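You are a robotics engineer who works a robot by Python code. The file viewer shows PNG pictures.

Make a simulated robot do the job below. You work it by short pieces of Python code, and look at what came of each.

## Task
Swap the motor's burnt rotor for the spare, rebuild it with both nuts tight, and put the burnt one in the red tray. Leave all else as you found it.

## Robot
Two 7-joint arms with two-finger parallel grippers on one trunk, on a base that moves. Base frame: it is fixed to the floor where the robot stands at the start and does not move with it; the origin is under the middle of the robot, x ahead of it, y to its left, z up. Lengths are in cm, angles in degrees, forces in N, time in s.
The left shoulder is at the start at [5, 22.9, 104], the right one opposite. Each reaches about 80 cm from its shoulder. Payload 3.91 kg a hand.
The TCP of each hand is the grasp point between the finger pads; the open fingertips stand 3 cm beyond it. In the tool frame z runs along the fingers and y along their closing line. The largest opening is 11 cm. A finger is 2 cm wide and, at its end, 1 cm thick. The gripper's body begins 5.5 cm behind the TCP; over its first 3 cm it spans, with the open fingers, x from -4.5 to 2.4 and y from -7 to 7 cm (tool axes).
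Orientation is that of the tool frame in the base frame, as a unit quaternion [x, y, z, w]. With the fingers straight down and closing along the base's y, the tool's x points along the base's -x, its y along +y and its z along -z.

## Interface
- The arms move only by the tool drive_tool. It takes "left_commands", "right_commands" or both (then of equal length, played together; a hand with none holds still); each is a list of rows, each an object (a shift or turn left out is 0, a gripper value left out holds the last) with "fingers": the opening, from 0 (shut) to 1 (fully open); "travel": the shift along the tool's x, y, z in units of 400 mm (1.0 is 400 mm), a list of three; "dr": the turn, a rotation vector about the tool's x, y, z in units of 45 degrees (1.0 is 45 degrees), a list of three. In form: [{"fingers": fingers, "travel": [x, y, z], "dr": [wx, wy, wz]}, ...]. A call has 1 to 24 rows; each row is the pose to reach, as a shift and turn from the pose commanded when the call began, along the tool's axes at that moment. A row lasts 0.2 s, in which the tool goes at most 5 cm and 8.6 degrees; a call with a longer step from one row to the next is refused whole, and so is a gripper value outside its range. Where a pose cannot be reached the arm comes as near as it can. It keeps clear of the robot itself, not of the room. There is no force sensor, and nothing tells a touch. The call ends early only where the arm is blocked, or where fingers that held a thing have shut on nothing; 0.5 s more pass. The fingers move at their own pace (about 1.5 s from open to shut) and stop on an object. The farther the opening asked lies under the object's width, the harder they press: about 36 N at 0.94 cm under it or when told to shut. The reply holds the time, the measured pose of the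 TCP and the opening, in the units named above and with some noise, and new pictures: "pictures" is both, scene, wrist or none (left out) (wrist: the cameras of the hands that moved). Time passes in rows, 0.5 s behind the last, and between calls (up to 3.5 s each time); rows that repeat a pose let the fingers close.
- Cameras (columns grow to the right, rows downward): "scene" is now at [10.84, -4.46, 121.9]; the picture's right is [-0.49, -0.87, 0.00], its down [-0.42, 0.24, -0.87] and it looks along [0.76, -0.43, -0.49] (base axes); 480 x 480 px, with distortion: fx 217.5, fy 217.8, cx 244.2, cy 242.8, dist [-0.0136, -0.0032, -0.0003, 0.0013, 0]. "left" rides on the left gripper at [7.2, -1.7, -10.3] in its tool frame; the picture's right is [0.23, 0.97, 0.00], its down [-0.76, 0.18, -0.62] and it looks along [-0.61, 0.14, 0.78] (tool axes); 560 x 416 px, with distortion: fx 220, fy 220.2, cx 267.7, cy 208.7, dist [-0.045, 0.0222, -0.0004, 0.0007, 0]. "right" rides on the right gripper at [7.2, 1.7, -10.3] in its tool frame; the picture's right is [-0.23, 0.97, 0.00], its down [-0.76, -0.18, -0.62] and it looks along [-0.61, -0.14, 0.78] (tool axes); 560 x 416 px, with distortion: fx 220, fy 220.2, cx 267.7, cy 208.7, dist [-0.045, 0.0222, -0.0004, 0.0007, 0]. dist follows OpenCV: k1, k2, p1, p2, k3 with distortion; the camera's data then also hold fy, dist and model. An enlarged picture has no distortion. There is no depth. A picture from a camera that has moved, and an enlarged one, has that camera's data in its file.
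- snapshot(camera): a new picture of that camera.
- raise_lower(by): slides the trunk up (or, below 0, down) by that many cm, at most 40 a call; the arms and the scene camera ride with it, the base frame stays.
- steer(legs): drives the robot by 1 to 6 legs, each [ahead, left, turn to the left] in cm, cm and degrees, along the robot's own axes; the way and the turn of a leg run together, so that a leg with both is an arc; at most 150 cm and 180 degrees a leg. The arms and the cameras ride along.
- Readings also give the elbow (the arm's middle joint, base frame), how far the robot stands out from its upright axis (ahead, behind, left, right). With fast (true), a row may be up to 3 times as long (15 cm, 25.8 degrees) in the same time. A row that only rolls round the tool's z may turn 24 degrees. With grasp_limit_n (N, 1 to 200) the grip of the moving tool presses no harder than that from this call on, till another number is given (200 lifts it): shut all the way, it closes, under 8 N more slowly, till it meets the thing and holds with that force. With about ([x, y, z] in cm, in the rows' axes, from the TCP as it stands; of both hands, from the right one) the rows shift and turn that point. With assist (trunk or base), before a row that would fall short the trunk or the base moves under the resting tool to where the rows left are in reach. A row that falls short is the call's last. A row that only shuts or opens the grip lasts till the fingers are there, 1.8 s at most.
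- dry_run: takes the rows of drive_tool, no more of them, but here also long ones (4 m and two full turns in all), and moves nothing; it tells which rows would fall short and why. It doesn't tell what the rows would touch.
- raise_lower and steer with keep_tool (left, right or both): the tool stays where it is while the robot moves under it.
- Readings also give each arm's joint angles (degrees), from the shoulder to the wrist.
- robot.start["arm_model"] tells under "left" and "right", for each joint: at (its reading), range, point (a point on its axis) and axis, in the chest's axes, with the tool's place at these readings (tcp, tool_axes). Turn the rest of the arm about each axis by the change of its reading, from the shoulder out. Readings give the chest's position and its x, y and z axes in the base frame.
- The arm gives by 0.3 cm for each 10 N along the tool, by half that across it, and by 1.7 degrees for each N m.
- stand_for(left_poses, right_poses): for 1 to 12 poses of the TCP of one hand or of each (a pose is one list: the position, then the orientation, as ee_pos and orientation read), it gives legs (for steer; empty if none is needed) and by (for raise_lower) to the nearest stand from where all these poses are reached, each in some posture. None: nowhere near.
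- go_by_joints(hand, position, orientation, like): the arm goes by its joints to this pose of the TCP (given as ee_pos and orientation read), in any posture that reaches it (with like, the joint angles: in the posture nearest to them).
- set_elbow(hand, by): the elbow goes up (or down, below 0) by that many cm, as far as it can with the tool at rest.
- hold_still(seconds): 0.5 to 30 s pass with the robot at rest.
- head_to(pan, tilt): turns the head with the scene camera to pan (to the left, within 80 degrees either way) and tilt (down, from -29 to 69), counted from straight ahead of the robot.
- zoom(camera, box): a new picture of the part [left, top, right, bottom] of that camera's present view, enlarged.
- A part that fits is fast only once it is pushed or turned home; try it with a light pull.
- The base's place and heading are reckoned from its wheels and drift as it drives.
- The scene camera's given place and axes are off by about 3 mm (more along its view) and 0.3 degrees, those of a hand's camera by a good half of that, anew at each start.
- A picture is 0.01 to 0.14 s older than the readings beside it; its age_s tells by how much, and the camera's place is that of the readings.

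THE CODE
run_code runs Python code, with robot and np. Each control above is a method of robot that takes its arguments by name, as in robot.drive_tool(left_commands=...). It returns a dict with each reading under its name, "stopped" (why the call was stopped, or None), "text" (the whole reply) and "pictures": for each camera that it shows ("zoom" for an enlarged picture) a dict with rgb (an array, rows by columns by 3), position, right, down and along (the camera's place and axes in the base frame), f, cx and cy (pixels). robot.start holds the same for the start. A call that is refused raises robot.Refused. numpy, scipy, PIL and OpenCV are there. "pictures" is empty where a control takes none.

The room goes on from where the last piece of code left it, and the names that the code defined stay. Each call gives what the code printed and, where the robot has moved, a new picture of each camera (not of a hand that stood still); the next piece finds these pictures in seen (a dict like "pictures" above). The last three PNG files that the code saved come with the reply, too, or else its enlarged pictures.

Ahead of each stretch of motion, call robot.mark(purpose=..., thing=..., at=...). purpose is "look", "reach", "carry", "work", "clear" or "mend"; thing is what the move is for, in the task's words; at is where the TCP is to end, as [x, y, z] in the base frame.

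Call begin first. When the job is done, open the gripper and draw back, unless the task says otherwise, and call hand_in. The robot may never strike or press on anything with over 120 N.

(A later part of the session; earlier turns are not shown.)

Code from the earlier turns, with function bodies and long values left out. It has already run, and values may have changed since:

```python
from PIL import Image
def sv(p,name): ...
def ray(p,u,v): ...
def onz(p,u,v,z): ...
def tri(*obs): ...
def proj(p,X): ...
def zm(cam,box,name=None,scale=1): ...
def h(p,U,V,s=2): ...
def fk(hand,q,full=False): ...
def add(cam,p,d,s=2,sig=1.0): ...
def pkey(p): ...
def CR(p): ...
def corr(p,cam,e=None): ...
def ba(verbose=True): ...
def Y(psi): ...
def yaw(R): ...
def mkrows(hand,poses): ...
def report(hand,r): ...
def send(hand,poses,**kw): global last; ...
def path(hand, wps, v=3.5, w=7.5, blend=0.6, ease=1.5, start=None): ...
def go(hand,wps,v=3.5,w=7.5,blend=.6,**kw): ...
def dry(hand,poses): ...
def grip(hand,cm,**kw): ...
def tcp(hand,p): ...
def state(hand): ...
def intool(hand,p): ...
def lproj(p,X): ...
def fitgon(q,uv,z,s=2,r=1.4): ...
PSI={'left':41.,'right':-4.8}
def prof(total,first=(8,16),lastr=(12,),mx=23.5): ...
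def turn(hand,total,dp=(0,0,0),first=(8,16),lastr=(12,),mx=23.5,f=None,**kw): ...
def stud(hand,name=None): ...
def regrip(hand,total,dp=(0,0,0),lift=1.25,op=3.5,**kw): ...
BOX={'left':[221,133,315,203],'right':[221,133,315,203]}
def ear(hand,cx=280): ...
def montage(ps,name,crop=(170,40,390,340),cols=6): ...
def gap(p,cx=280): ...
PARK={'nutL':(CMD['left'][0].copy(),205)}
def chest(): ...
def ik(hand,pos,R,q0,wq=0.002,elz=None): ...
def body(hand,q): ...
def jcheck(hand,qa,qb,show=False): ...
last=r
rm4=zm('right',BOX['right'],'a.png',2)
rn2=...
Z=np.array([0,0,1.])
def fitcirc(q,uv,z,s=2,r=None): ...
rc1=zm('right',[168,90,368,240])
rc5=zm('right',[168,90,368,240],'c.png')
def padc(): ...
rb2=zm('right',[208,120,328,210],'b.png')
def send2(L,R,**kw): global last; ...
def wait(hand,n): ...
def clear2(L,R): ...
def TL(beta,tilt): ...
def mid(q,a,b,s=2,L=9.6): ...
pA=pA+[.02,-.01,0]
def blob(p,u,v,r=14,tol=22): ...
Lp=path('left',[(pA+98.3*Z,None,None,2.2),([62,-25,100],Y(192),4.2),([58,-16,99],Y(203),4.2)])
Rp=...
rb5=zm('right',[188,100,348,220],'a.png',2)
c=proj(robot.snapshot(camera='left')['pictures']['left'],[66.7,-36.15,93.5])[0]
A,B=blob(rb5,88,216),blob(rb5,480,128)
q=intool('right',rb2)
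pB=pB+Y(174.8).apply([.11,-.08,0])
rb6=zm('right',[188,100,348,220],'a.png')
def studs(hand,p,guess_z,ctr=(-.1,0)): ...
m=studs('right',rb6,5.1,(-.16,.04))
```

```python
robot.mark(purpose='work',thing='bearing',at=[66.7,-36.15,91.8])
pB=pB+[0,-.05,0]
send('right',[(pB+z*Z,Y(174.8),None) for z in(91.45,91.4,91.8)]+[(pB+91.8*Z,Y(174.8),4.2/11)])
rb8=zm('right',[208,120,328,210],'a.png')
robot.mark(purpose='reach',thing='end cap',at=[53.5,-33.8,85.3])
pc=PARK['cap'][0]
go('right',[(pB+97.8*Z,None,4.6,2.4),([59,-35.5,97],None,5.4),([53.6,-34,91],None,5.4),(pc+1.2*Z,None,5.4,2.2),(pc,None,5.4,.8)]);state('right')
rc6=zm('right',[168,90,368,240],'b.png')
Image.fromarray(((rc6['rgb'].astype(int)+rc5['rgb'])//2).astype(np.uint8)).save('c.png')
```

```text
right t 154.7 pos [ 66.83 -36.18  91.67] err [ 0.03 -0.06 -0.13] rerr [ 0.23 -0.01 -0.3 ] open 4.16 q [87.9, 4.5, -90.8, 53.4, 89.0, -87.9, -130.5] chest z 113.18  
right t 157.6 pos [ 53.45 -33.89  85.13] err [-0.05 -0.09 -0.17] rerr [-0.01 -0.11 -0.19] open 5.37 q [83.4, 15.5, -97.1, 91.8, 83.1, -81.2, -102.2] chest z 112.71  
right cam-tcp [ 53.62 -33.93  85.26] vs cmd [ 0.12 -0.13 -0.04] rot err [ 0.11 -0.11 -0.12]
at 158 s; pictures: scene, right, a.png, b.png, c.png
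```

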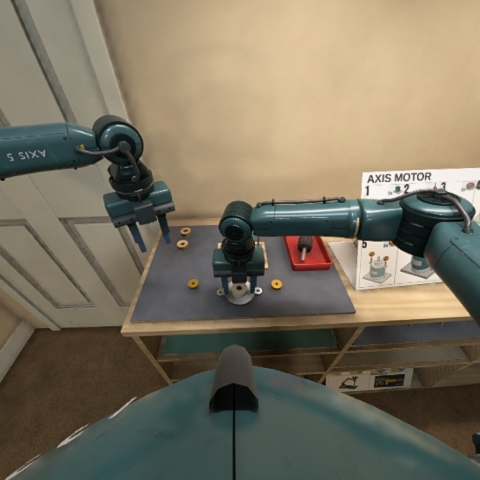

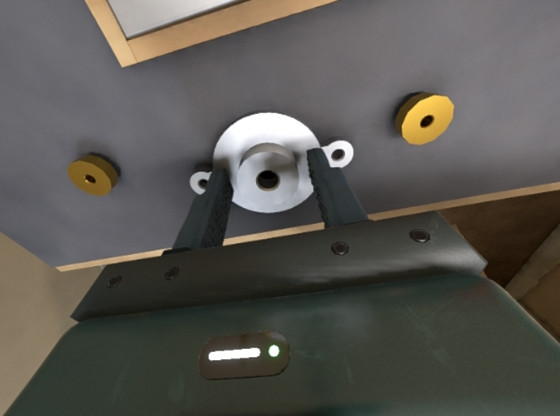

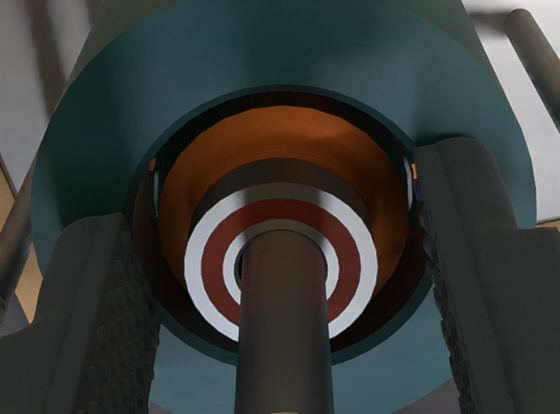

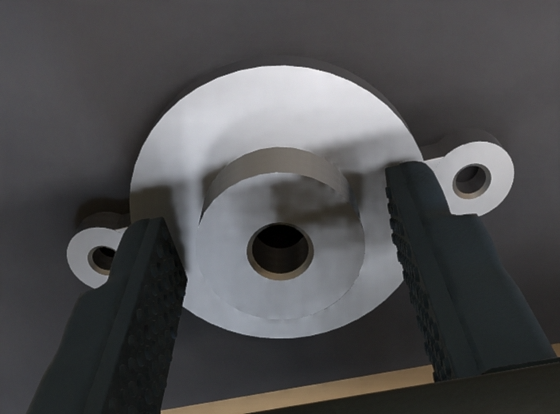

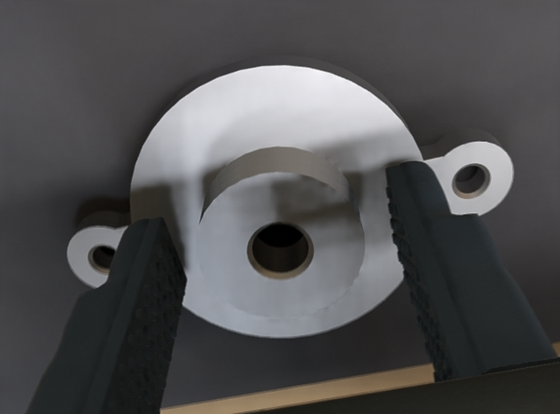

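```python
grip('right',0)
robot.mark(purpose='carry',thing='end cap',at=[66.7,-36.15,92.8])
pC=np.array([66.68,-36.1,0])
go('right',[(pc+2*Z,None,None,1.6),([54,-35.4,95],None,None),([59.5,-36,99.8],None,None),(pC+99.7*Z,None,None,3),(pC+97.9*Z,None,None,1.0)]);state('right')
rc7=zm('right',[168,70,368,220],'a.png',2)
sc7=zm('scene',[202,190,282,270],'b.png',2)
lc7=zm('left',[410,120,560,250],'c.png')
```

```text
right t 158.4 pos [ 53.44 -33.89  85.13] err [-0.06 -0.09 -0.17] rerr [-0.01 -0.11 -0.19] open 3.95 q [83.4, 15.5, -97.1, 91.8, 83.1, -81.2, -102.2] chest z 112.71  
right t 161.1 pos [ 66.75 -36.02  97.89] err [ 0.07  0.08 -0.01] rerr [ 0.11 -0.01 -0.07] open 3.95 q [93.9, 4.6, -89.3, 53.6, 92.5, -93.0, -130.4] chest z 112.98  
right cam-tcp [ 66.84 -36.27  97.87] vs cmd [ 0.16 -0.17 -0.03] rot err [ 0.09 -0.04  0.04]
at 161 s; pictures: scene, right, a.png, b.png, c.png
```

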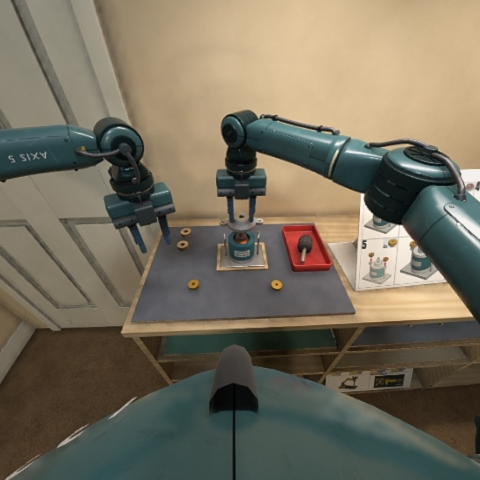

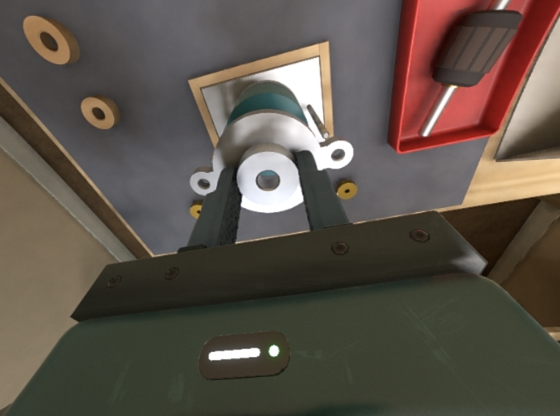

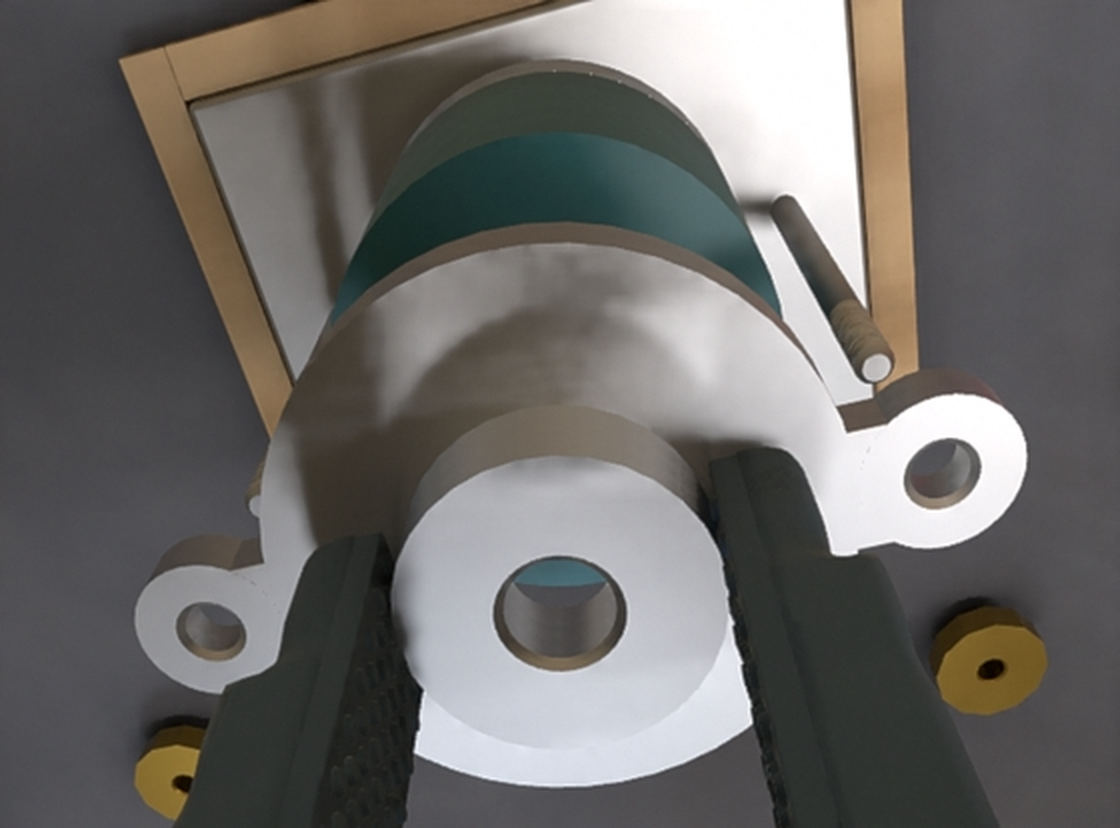

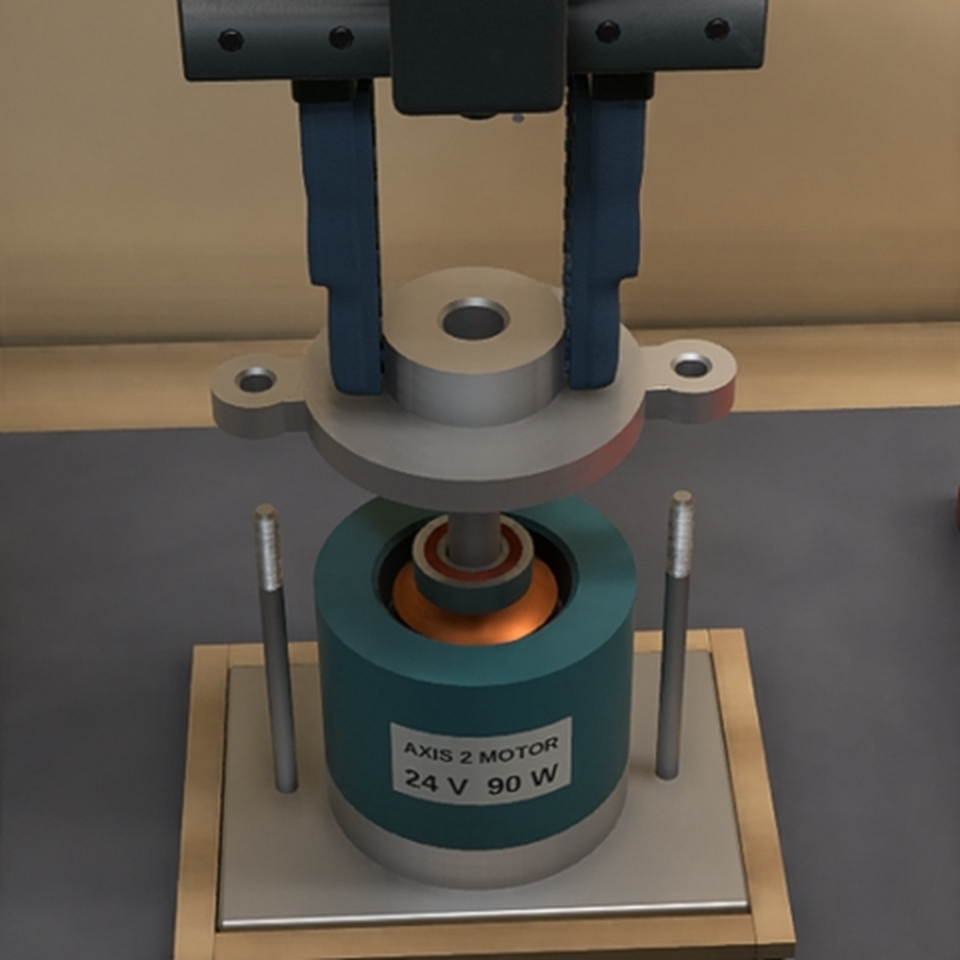

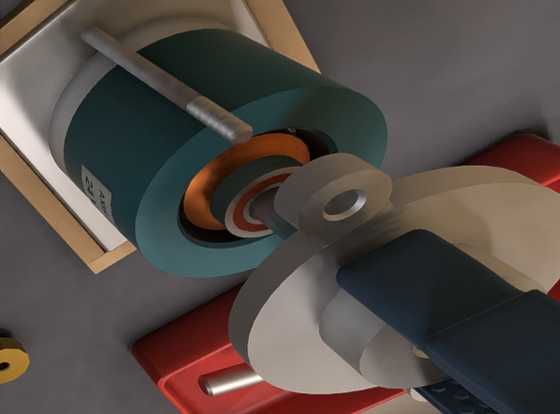

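```python
q=intool('right',rc7)
ms,as_=mid(q,(260,506),(877,368));me,ae=mid(q,(211,631),(943,474));print('studs',ms,as_,'ears',me,ae,'boss',onz(*h(q,560,613),me[2]-1.4))
d=(ms-me)*[1,1,0];assert np.linalg.norm(d)<.3 and abs(as_-ae)<1
pC=pC+Y(174.8).apply(d)*.85;psC=174.8+(as_-ae)*.85;print(pC,psC)
go('right',[(pC+96*Z,Y(psC),None,.55),(pC+95.2*Z,None,None,.7)]);state('right')
rc8=zm('right',[168,90,368,240],'a.png',2)
sc8=zm('scene',[202,190,282,270],'b.png',2)
lc8=zm('left',[410,120,560,250],'c.png')
```

```text
studs [-0.08  0.    6.83] 0.07911779978466983 ears [-0.09  0.04  3.19] 0.3838857702967462 boss [-0.09  0.04  1.79]
[ 66.7  -36.07   0.  ] 174.54094722506474
right t 162.9 pos [ 66.78 -36.18  95.  ] err [ 0.08 -0.11 -0.2 ] rerr [ 0.11 -0.01  0.19] open 3.95 q [91.2, 4.7, -89.9, 53.8, 90.9, -90.8, -130.4] chest z 112.98  
right cam-tcp [ 66.94 -36.22  95.1 ] vs cmd [ 0.24 -0.16 -0.1 ] rot err [0.08 0.08 0.17]
at 163 s; pictures: scene, right, a.png, b.png, c.png
```

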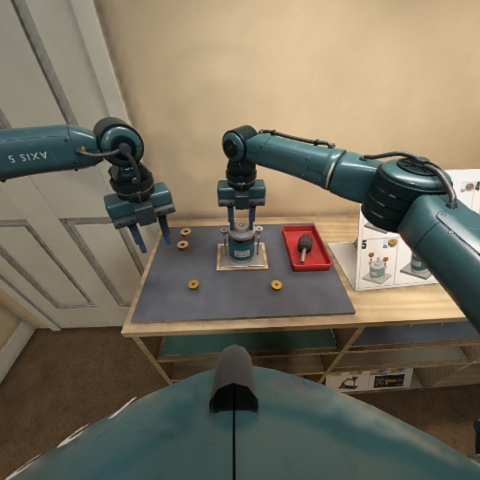

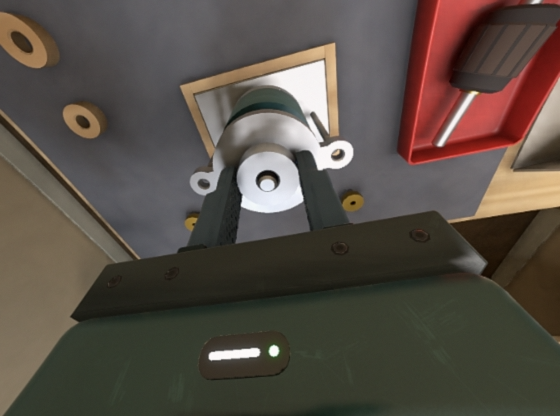

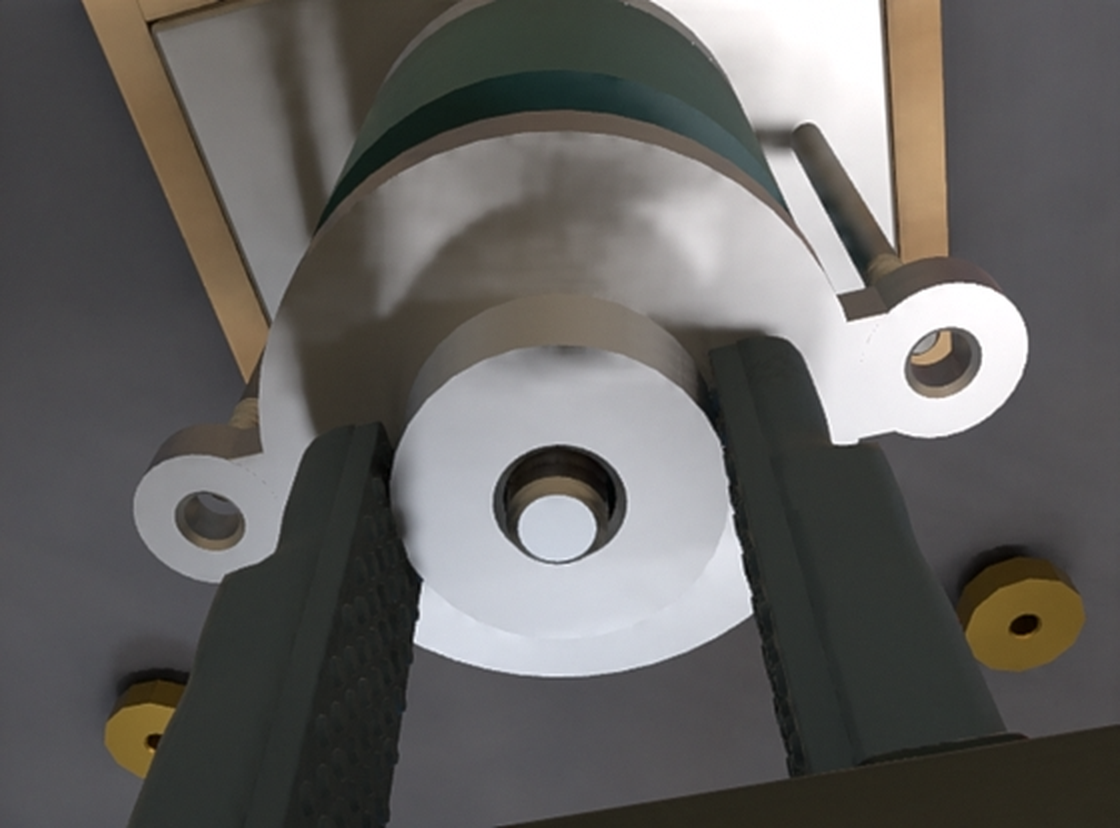

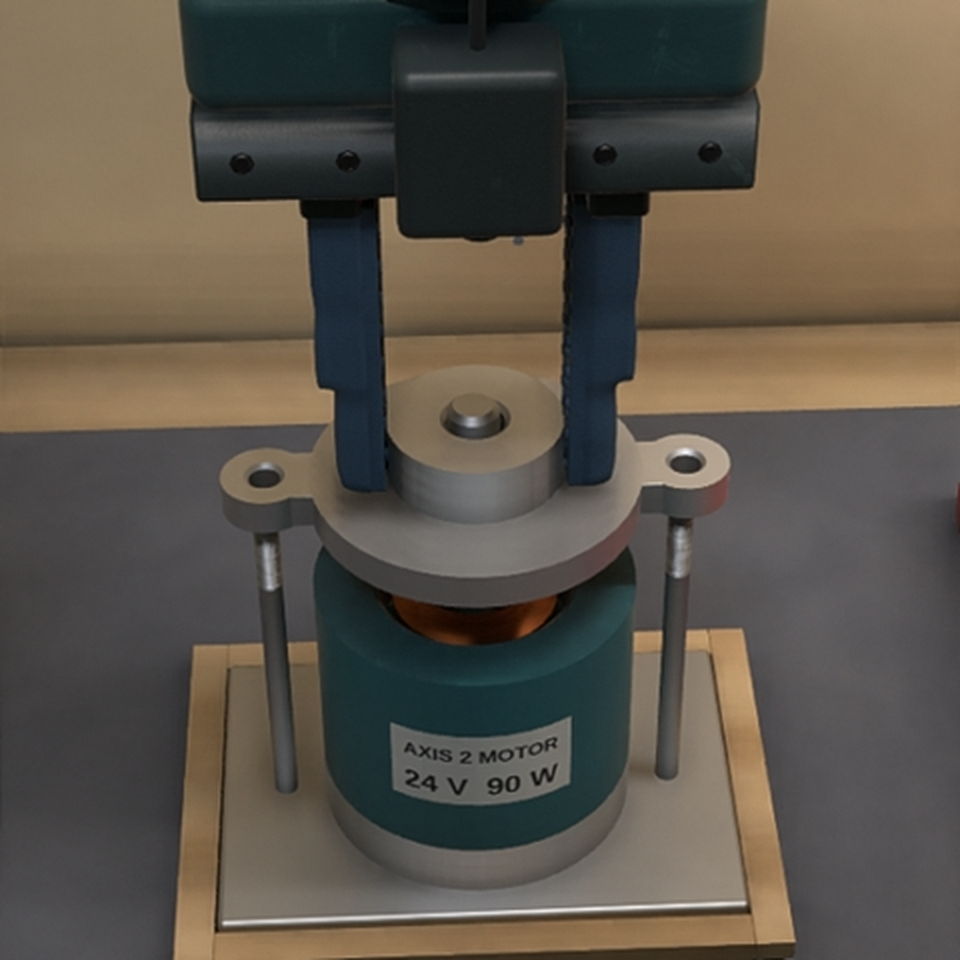

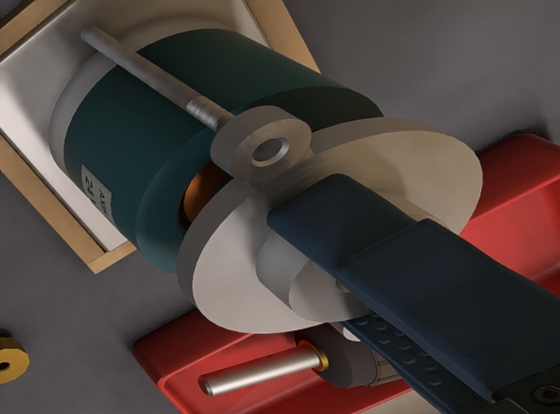

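```python
q=intool('right',rc8);print('shaft',onz(*h(q,557,529),1.3))
pC=pC+Y(174.8).apply([-.03,-.04,0])
go('right',[(pC+92.45*Z,None,None,.4)]);state('right');PSI['right']=psC
rc9=zm('right',[168,90,368,240],'a.png',2)
sc9=zm('scene',[202,205,282,285],'b.png',2)
m=studs('right',rc9,1.85,(-.09,.04));m=studs('right',rc1,1.9,(-.09,.04))
Image.fromarray(np.hstack([rc1['rgb'],rc9['rgb']])).save('c.png')
```

```text
shaft [-0.14 -0.01  1.3 ]
right t 164.8 pos [ 66.69 -36.07  92.71] err [ 0.02 -0.05  0.26] rerr [ 0.11 -0.01  0.19] open 3.95 q [88.8, 4.5, -90.3, 53.8, 89.4, -88.9, -130.3] chest z 113.0  
right cam-tcp [ 66.92 -36.05  92.72] vs cmd [ 0.25 -0.03  0.27] rot err [ 0.14 -0.01  0.16]
studs [[92.0, 288.0], [486.0, 208.0]] [ 95.61 287.91] [490.24 206.94] (array([-0.11,  0.13,  1.86]), np.float64(0.23316547860133482))
studs [[92.0, 286.0], [486.0, 207.0]] [ 92.02 286.66] [484.17 206.15] (array([-0.1 ,  0.01,  1.94]), np.float64(0.20961309174922269))
at 165 s; pictures: scene, right, a.png, b.png, c.png
```

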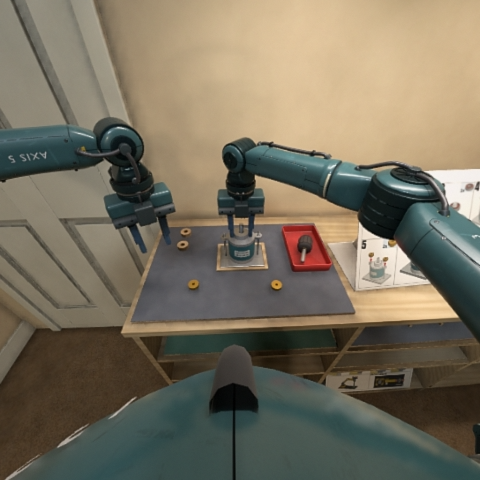

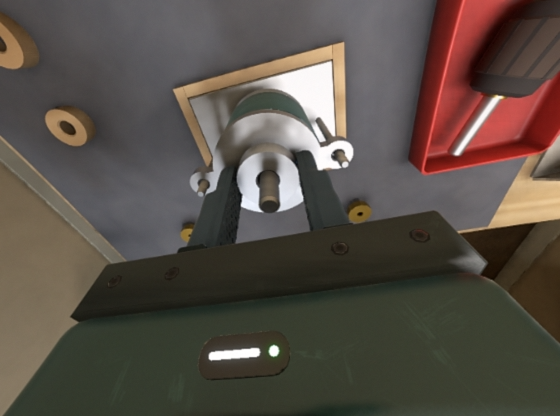

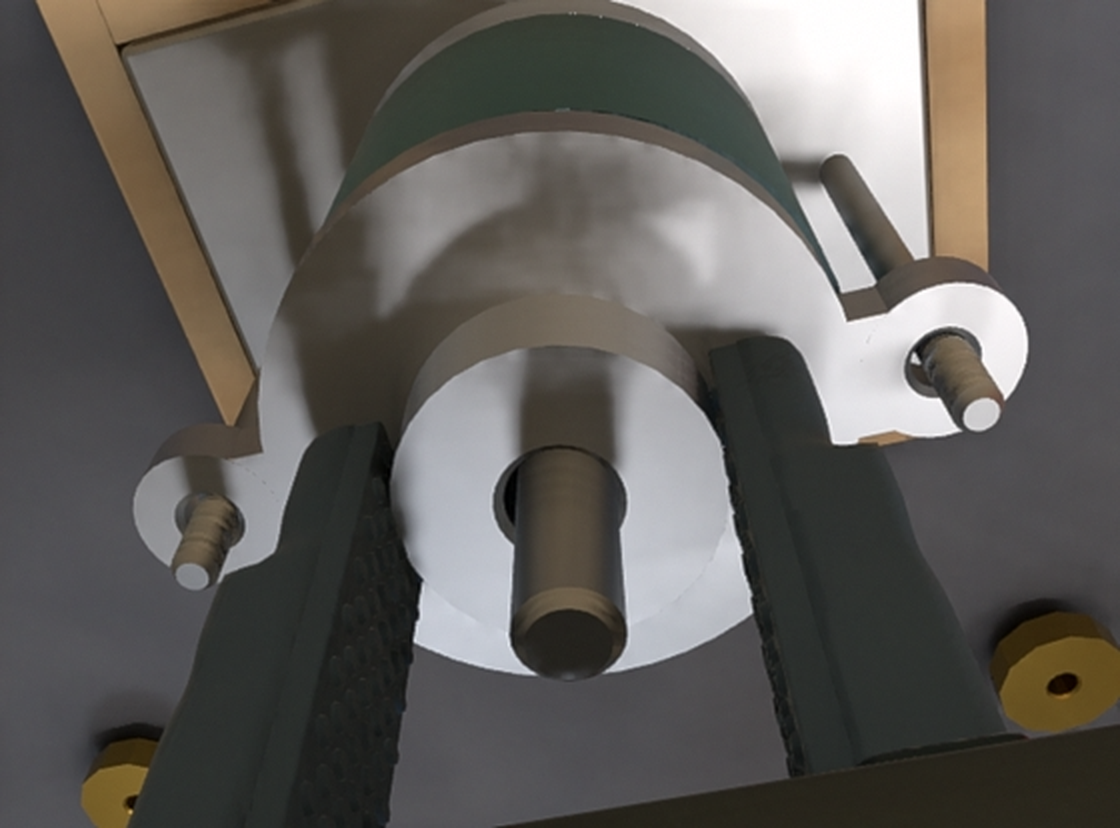

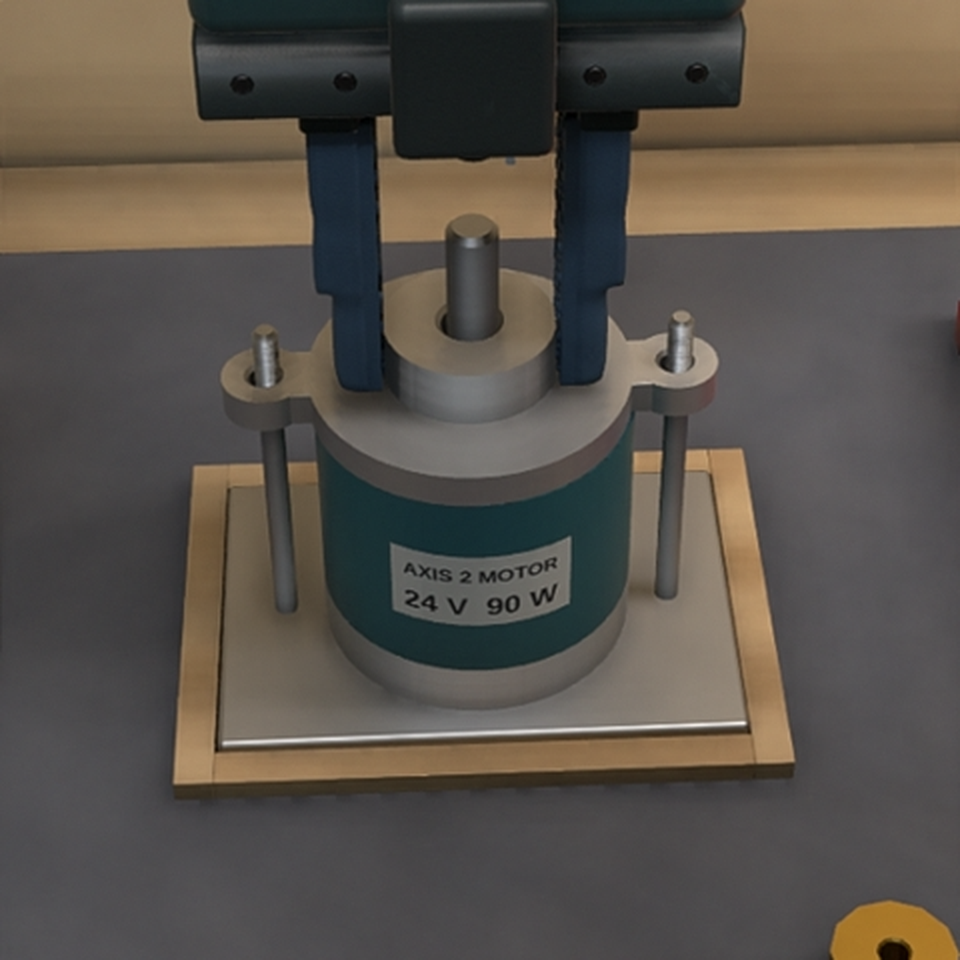

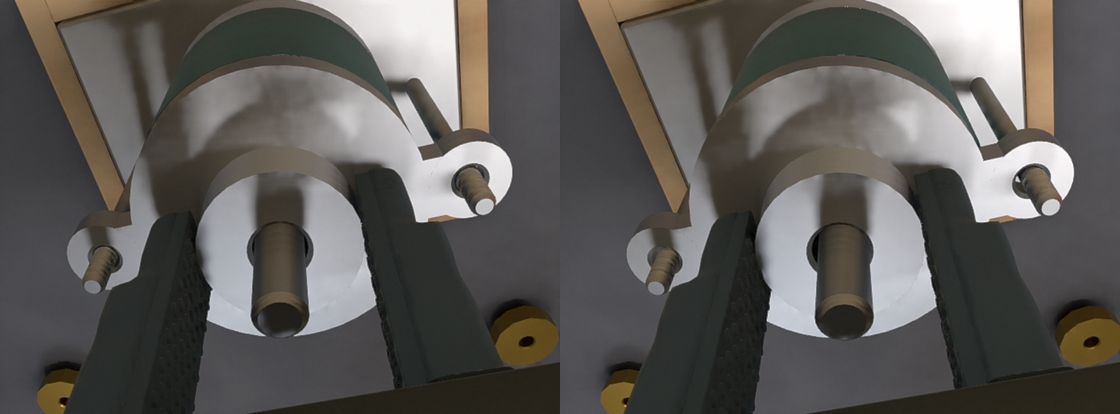

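```python
pC=pC+Y(174.8).apply([-.02,.085,0])
send('right',[(pC+92.72*Z,Y(psC),None),(pC+92.75*Z,Y(psC),None)])
rc10=zm('right',[168,90,368,240],'a.png');m=studs('right',rc10,1.85,(-.09,.06))
robot.mark(purpose='clear',thing='end cap',at=[66.7,-36.1,98])
grip('right',5.2)
robot.mark(purpose='reach',thing='right nut',at=[54,-43.5,84.6])
pn=PARK['nutR'][0]
go('right',[(pC+97.8*Z,None,5.2,2.4),([59,-40.5,96],Y(181),4.4),([54.2,-43.4,90],Y(185),4.2),(pn+1.2*Z,None,4.2,2.2),(pn,None,4.2,.8)]);state('right');PSI['right']=185
rn3=zm('right',BOX['right'])
Image.fromarray(np.hstack([rn2['rgb'],rn3['rgb']])).save('b.png')
sc10=zm('scene',[202,205,282,285],'c.png',2)
```

```text
right t 165.5 pos [ 66.74 -36.26  92.79] err [ 0.1  -0.15  0.04] rerr [ 0.11 -0.12  0.19] open 3.95 q [88.8, 4.9, -90.3, 54.3, 89.3, -88.9, -130.1] chest z 112.98  
studs [[92.0, 287.0], [487.0, 208.0]] [ 91.4  287.28] [486.09 206.16] (array([-0.07,  0.03,  1.86]), np.float64(0.22985623816987727))
right t 166.1 pos [ 66.75 -36.28  92.78] err [ 0.11 -0.17  0.03] rerr [ 0.11 -0.12  0.19] open 5.23 q [88.8, 4.9, -90.3, 54.4, 89.3, -88.9, -130.1] chest z 112.98  
right t 168.9 pos [ 53.94 -43.57  84.55] err [-0.06 -0.07 -0.07] rerr [ 0.   -0.11 -0.19] open 4.38 q [81.9, 31.0, -96.4, 98.2, 81.5, -80.6, -121.4] chest z 112.93  
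right cam-tcp [ 54.08 -43.55  84.57] vs cmd [ 0.08 -0.05 -0.05] rot err [ 0.04  0.08 -0.18]
at 169 s; pictures: scene, right, a.png, b.png, c.png
```

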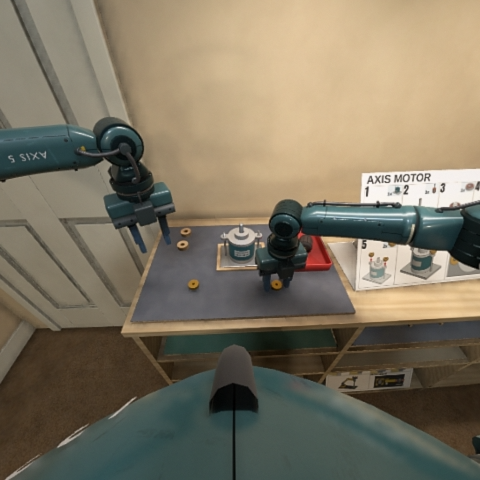

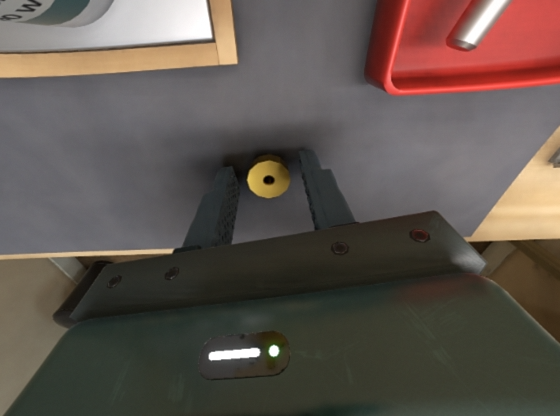

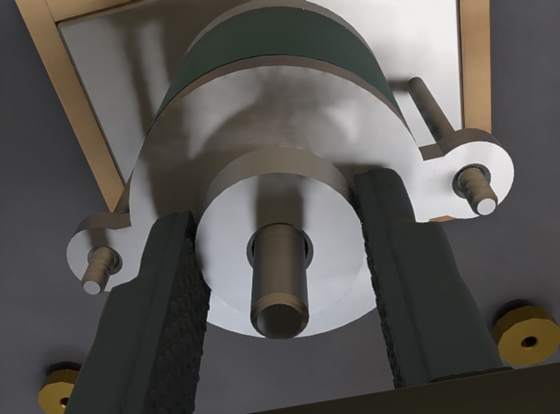

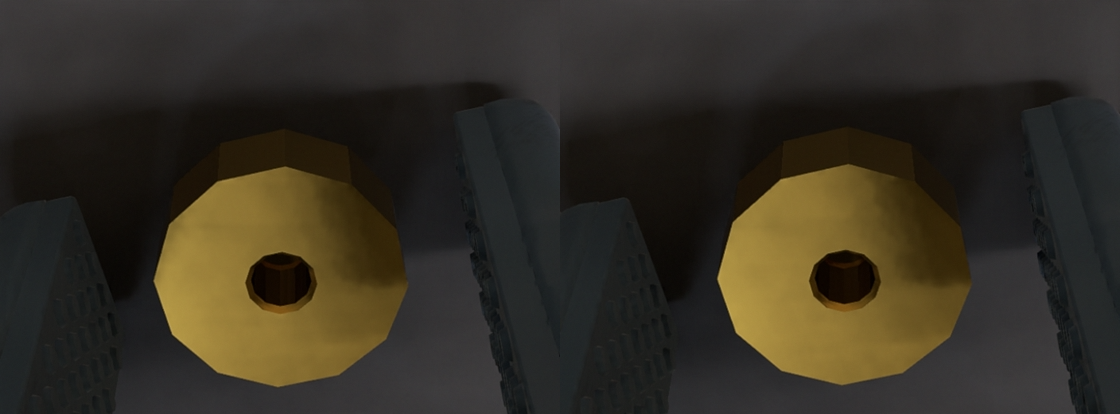

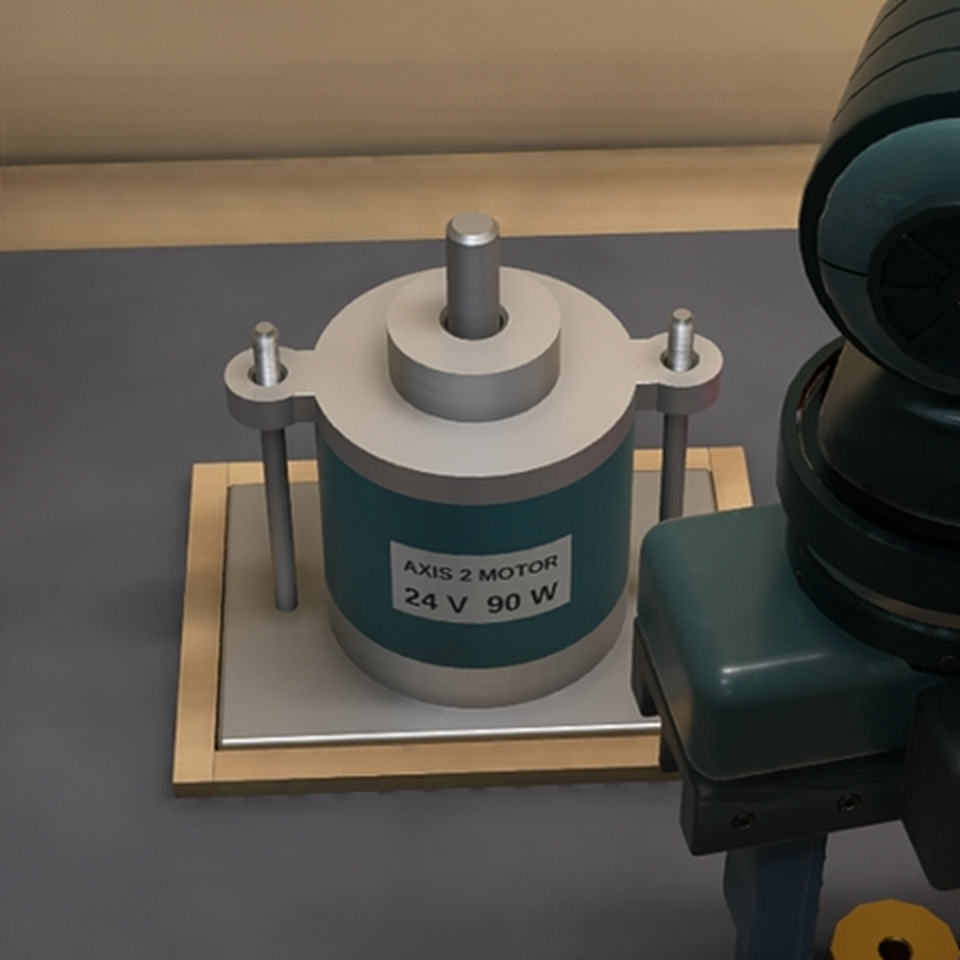

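```python
grip('right',0)
robot.mark(purpose='carry',thing='right nut',at=[66.3,-40.9,93.5])
pN=np.array([66.32,-40.85,0])
go('right',[(pn+2*Z,None,None,1.8),([55.5,-43,93.5],Y(192),None),([61,-41.8,96.8],Y(205),None),(pN+96.6*Z,Y(210),None,3),(pN+95*Z,None,None,.9)]);state('right');PSI['right']=210
rn4=zm('right',[110,60,330,224],'a.png',2)
rn5=zm('right',[221,123,315,193],'b.png',2)
_=zm('scene',[212,195,292,275],'c.png',2)
```

```text
right t 169.7 pos [ 53.94 -43.59  84.54] err [-0.06 -0.09 -0.08] rerr [ 0.   -0.11 -0.19] open 2.64 q [81.9, 31.1, -96.4, 98.2, 81.5, -80.6, -121.4] chest z 112.93  
right t 172.2 pos [ 66.41 -40.94  94.97] err [ 0.09 -0.09 -0.03] rerr [-0.   -0.    0.02] open 2.64 q [91.5, 12.8, -90.6, 60.9, 91.4, -90.5, -166.6] chest z 112.94  
right cam-tcp [ 66.49 -41.05  94.93] vs cmd [ 0.17 -0.2  -0.07] rot err [-0.06  0.01 -0.06]
at 172 s; pictures: scene, right, a.png, b.png, c.png
```

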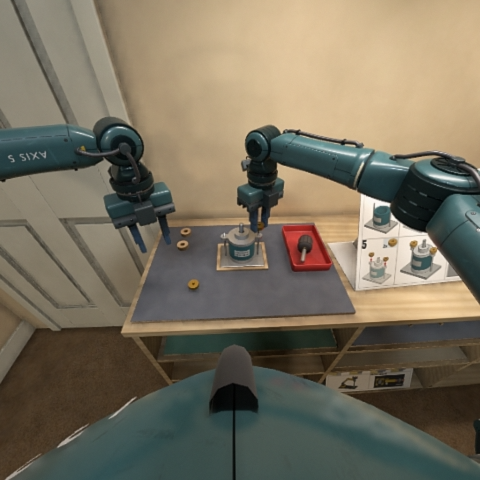

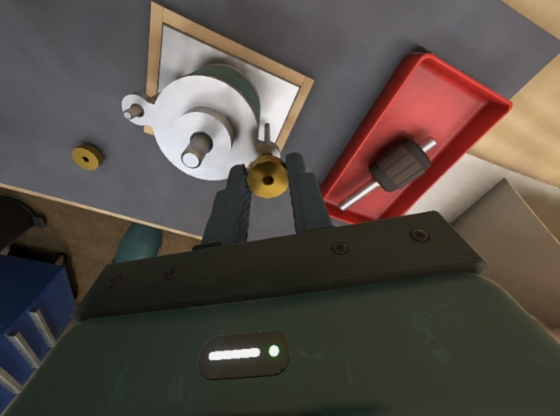

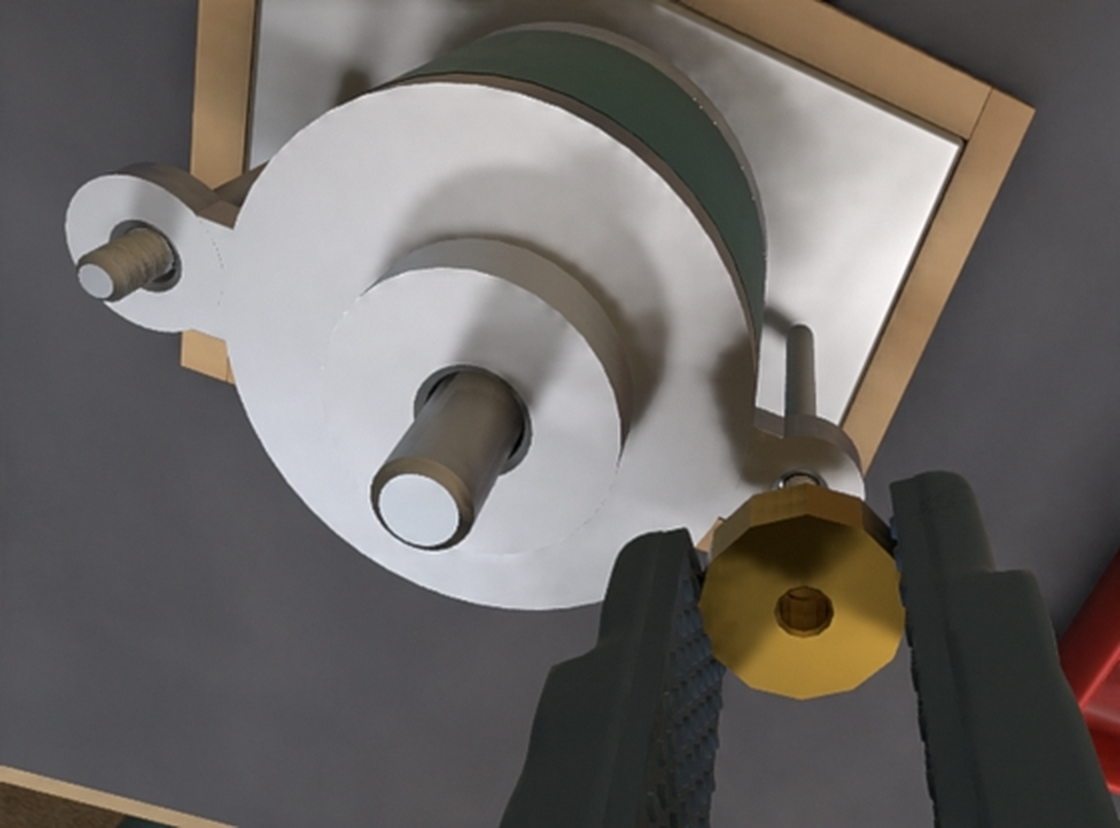

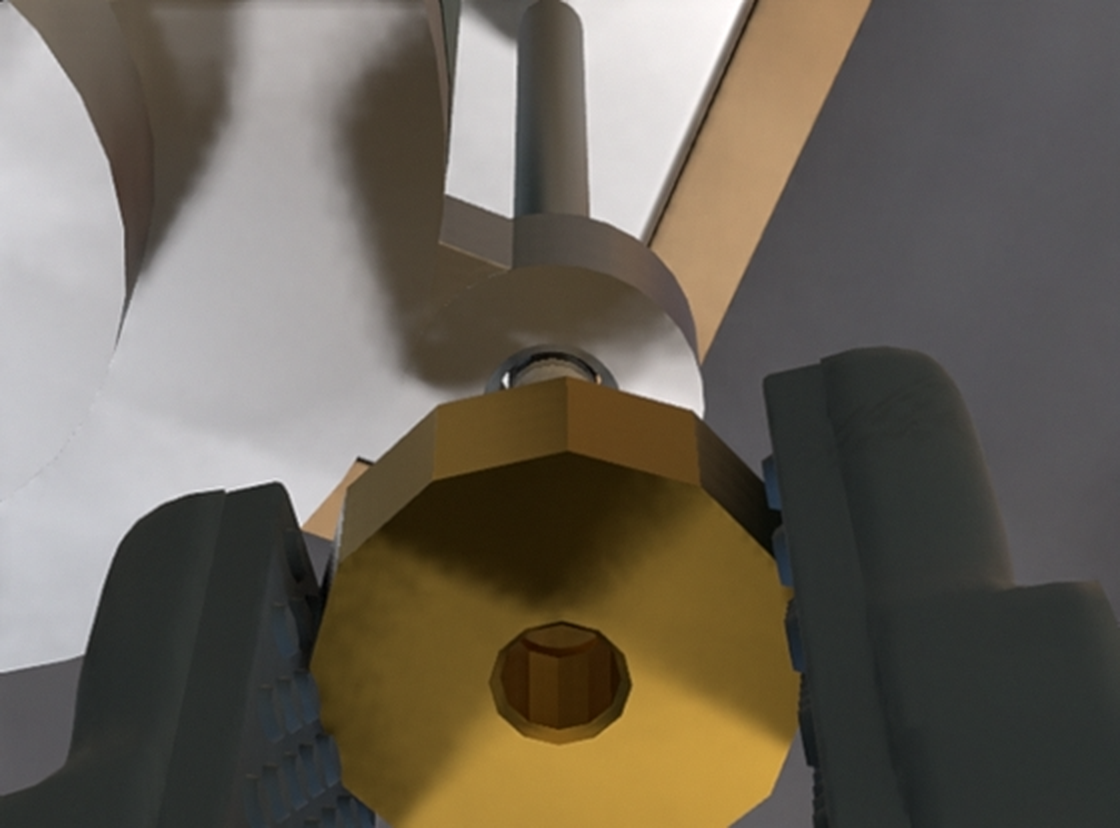

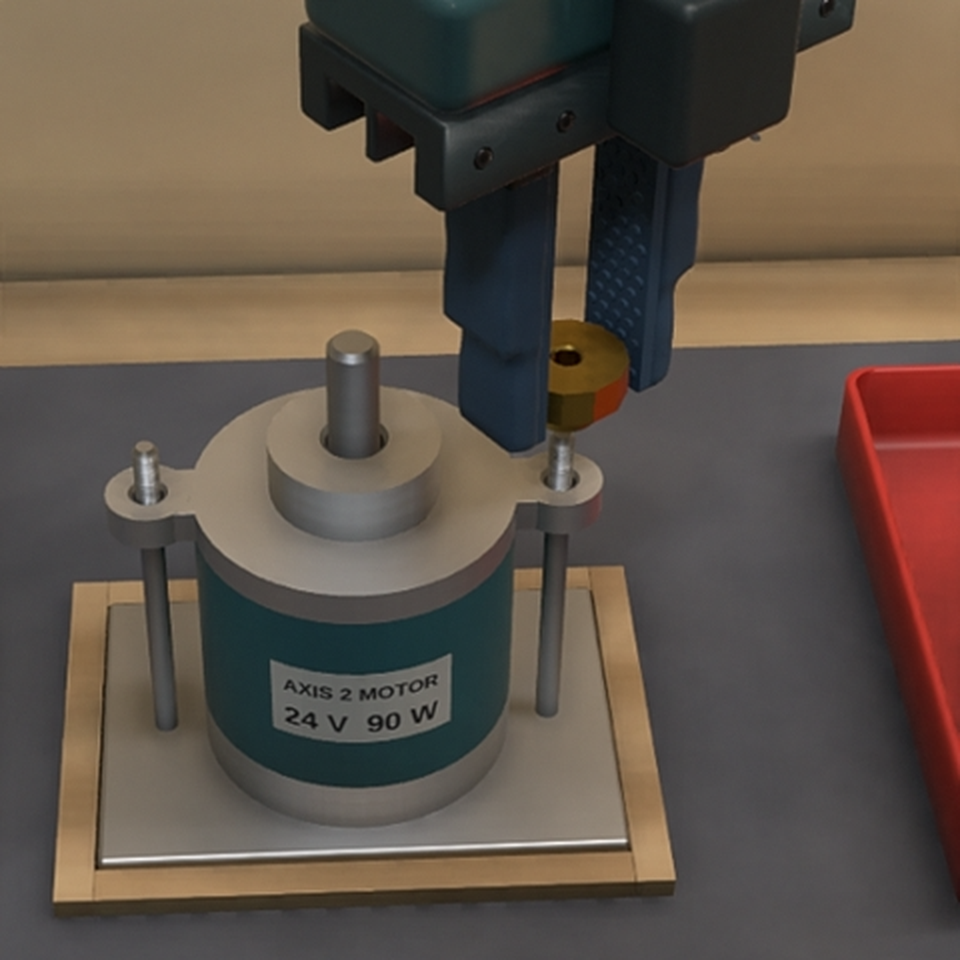

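```python
q=intool('right',rn4);z=94.95-90.95
for zz in (z-.1,z,z+.1):
    a=onz(*h(q,96,281),zz);b=onz(*h(q,473,421),zz-.07);s_=onz(*h(q,419,509),zz-2.81);print(zz,'stL',a,'boss',b,'shaft',s_,'dist',np.linalg.norm((b-a)[:2]).round(3),'-> stR',2*b-a)
q=intool('right',rn5)
fitcirc(q,[(512,270),(560,264),(610,276),(650,301),(685,340),(701,380),(704,410)],z+1.33,r=1.0)
print('nut',onz(*h(q,560,684),1.85),'stud side edges',onz(*h(q,515,210),z+4),onz(*h(q,590,210),z+4),'hole near edge',onz(*h(q,553,345),z+1.33))
fitgon(q,[(568,451),(698,485),(435,479),(340,566),(310,673),(341,778),(772,793)],1.85)
```

```text
3.9 stL [ 5.35 -7.78  3.9 ] boss [ 2.62 -3.9   3.83] shaft [ 2.66 -3.86  1.09] dist 4.743 -> stR [-0.11 -0.02  3.76]
4.0 stL [ 5.34 -7.85  4.  ] boss [ 2.59 -3.94  3.93] shaft [ 2.62 -3.91  1.19] dist 4.776 -> stR [-0.16 -0.04  3.86]
4.1 stL [ 5.32 -7.92  4.1 ] boss [ 2.56 -3.98  4.03] shaft [ 2.58 -3.96  1.29] dist 4.809 -> stR [-0.21 -0.05  3.96]
   if r= 1.0 [-0.05 -0.01  5.06]
circle z 5.33 [-0.18 -0.04  1.02] res 0.008
nut [-0.15  0.03  1.85] stud side edges [ 0.21 -0.21  8.  ] [0.09 0.33 8.  ] hole near edge [0.29 0.09 5.33]
at z 1.85 [-0.14  0.05  1.4 ] phase 14.8  if r= 1.4 [-0.16  0.04  1.87]
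at 172 s; pictures: none, as the robot has not moved
```

```python
pN=pN+Y(210).apply([-.04,-.08,0])
send('right',[(pN+z*Z,Y(210),None) for z in(94.7,94.4,94.1,93.8,93.55,93.35)]);state('right')
p=zm('right',BOX['right'],'a.png');print(gap(p),pN)
```

```text
right t 173.7 pos [ 66.23 -40.81  93.4 ] err [-0.02 -0.01  0.05] rerr [-0.19 -0.17 -0.09] open 2.64 q [90.0, 13.0, -91.0, 61.5, 90.3, -89.1, -166.1] chest z 112.94  
right cam-tcp [ 66.43 -40.89  93.57] vs cmd [ 0.18 -0.09  0.22] rot err [-0.16 -0.18 -0.17]
(292.8, 385.3, 0.168) [ 66.25 -40.8    0.  ]
at 174 s; pictures: scene, right, a.png
```

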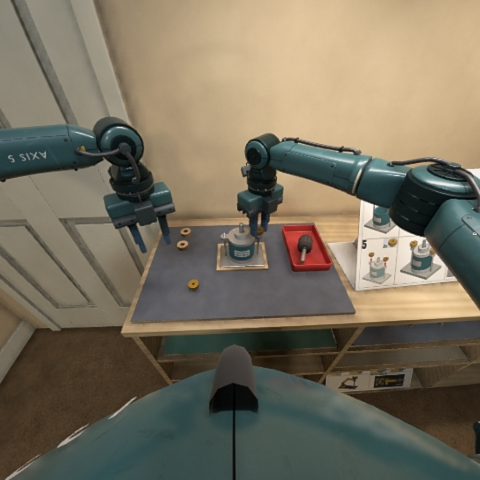

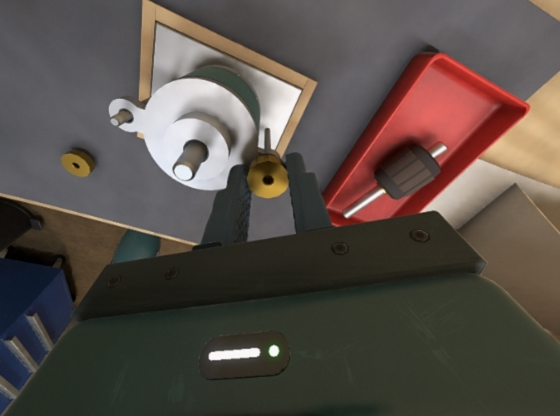

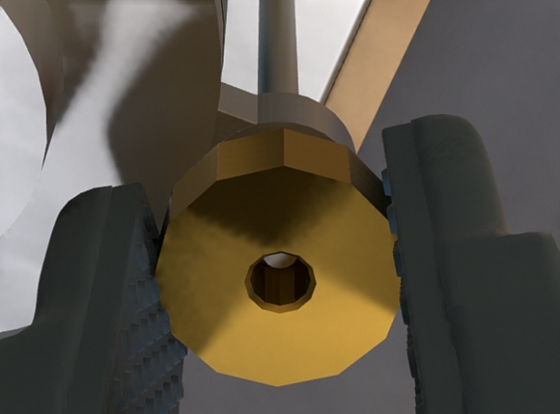

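```python
def holes(ps,name):
    ims=[]
    for p in ps:
        yb=gap(p)[1];y0=int(round(yb-103));im=p['rgb'][y0-45:y0+45,235:325].astype(float)
        ims.append((255*(im/255)**.7).astype(np.uint8))
    im=np.hstack(ims);Image.fromarray(im).resize((im.shape[1]*3,im.shape[0]*3),Image.LANCZOS).save(name)
robot.mark(purpose='work',thing='right nut',at=[66.3,-40.9,93.1])
HP=[p]
turn('right',-330,dp=(.05,-.03,-.13));IN={'right':330,'left':0};state('right')
HP.append(zm('right',BOX['right'],'b.png'))
holes(HP+[rm4],'a.png')
```

```text
right t 177.4 pos [ 66.19 -40.93  93.32] err [-0.11 -0.1   0.1 ] rerr [ 0.21 -0.14 -0.16] open 2.64 q [90.5, 13.0, -92.3, 61.5, 91.4, -88.1, 163.8] chest z 113.07  
right cam-tcp [ 66.35 -40.81  93.35] vs cmd [0.05 0.02 0.13] rot err [ 0.17 -0.2  -0.11]
at 177 s; pictures: scene, right, b.png, a.png
```

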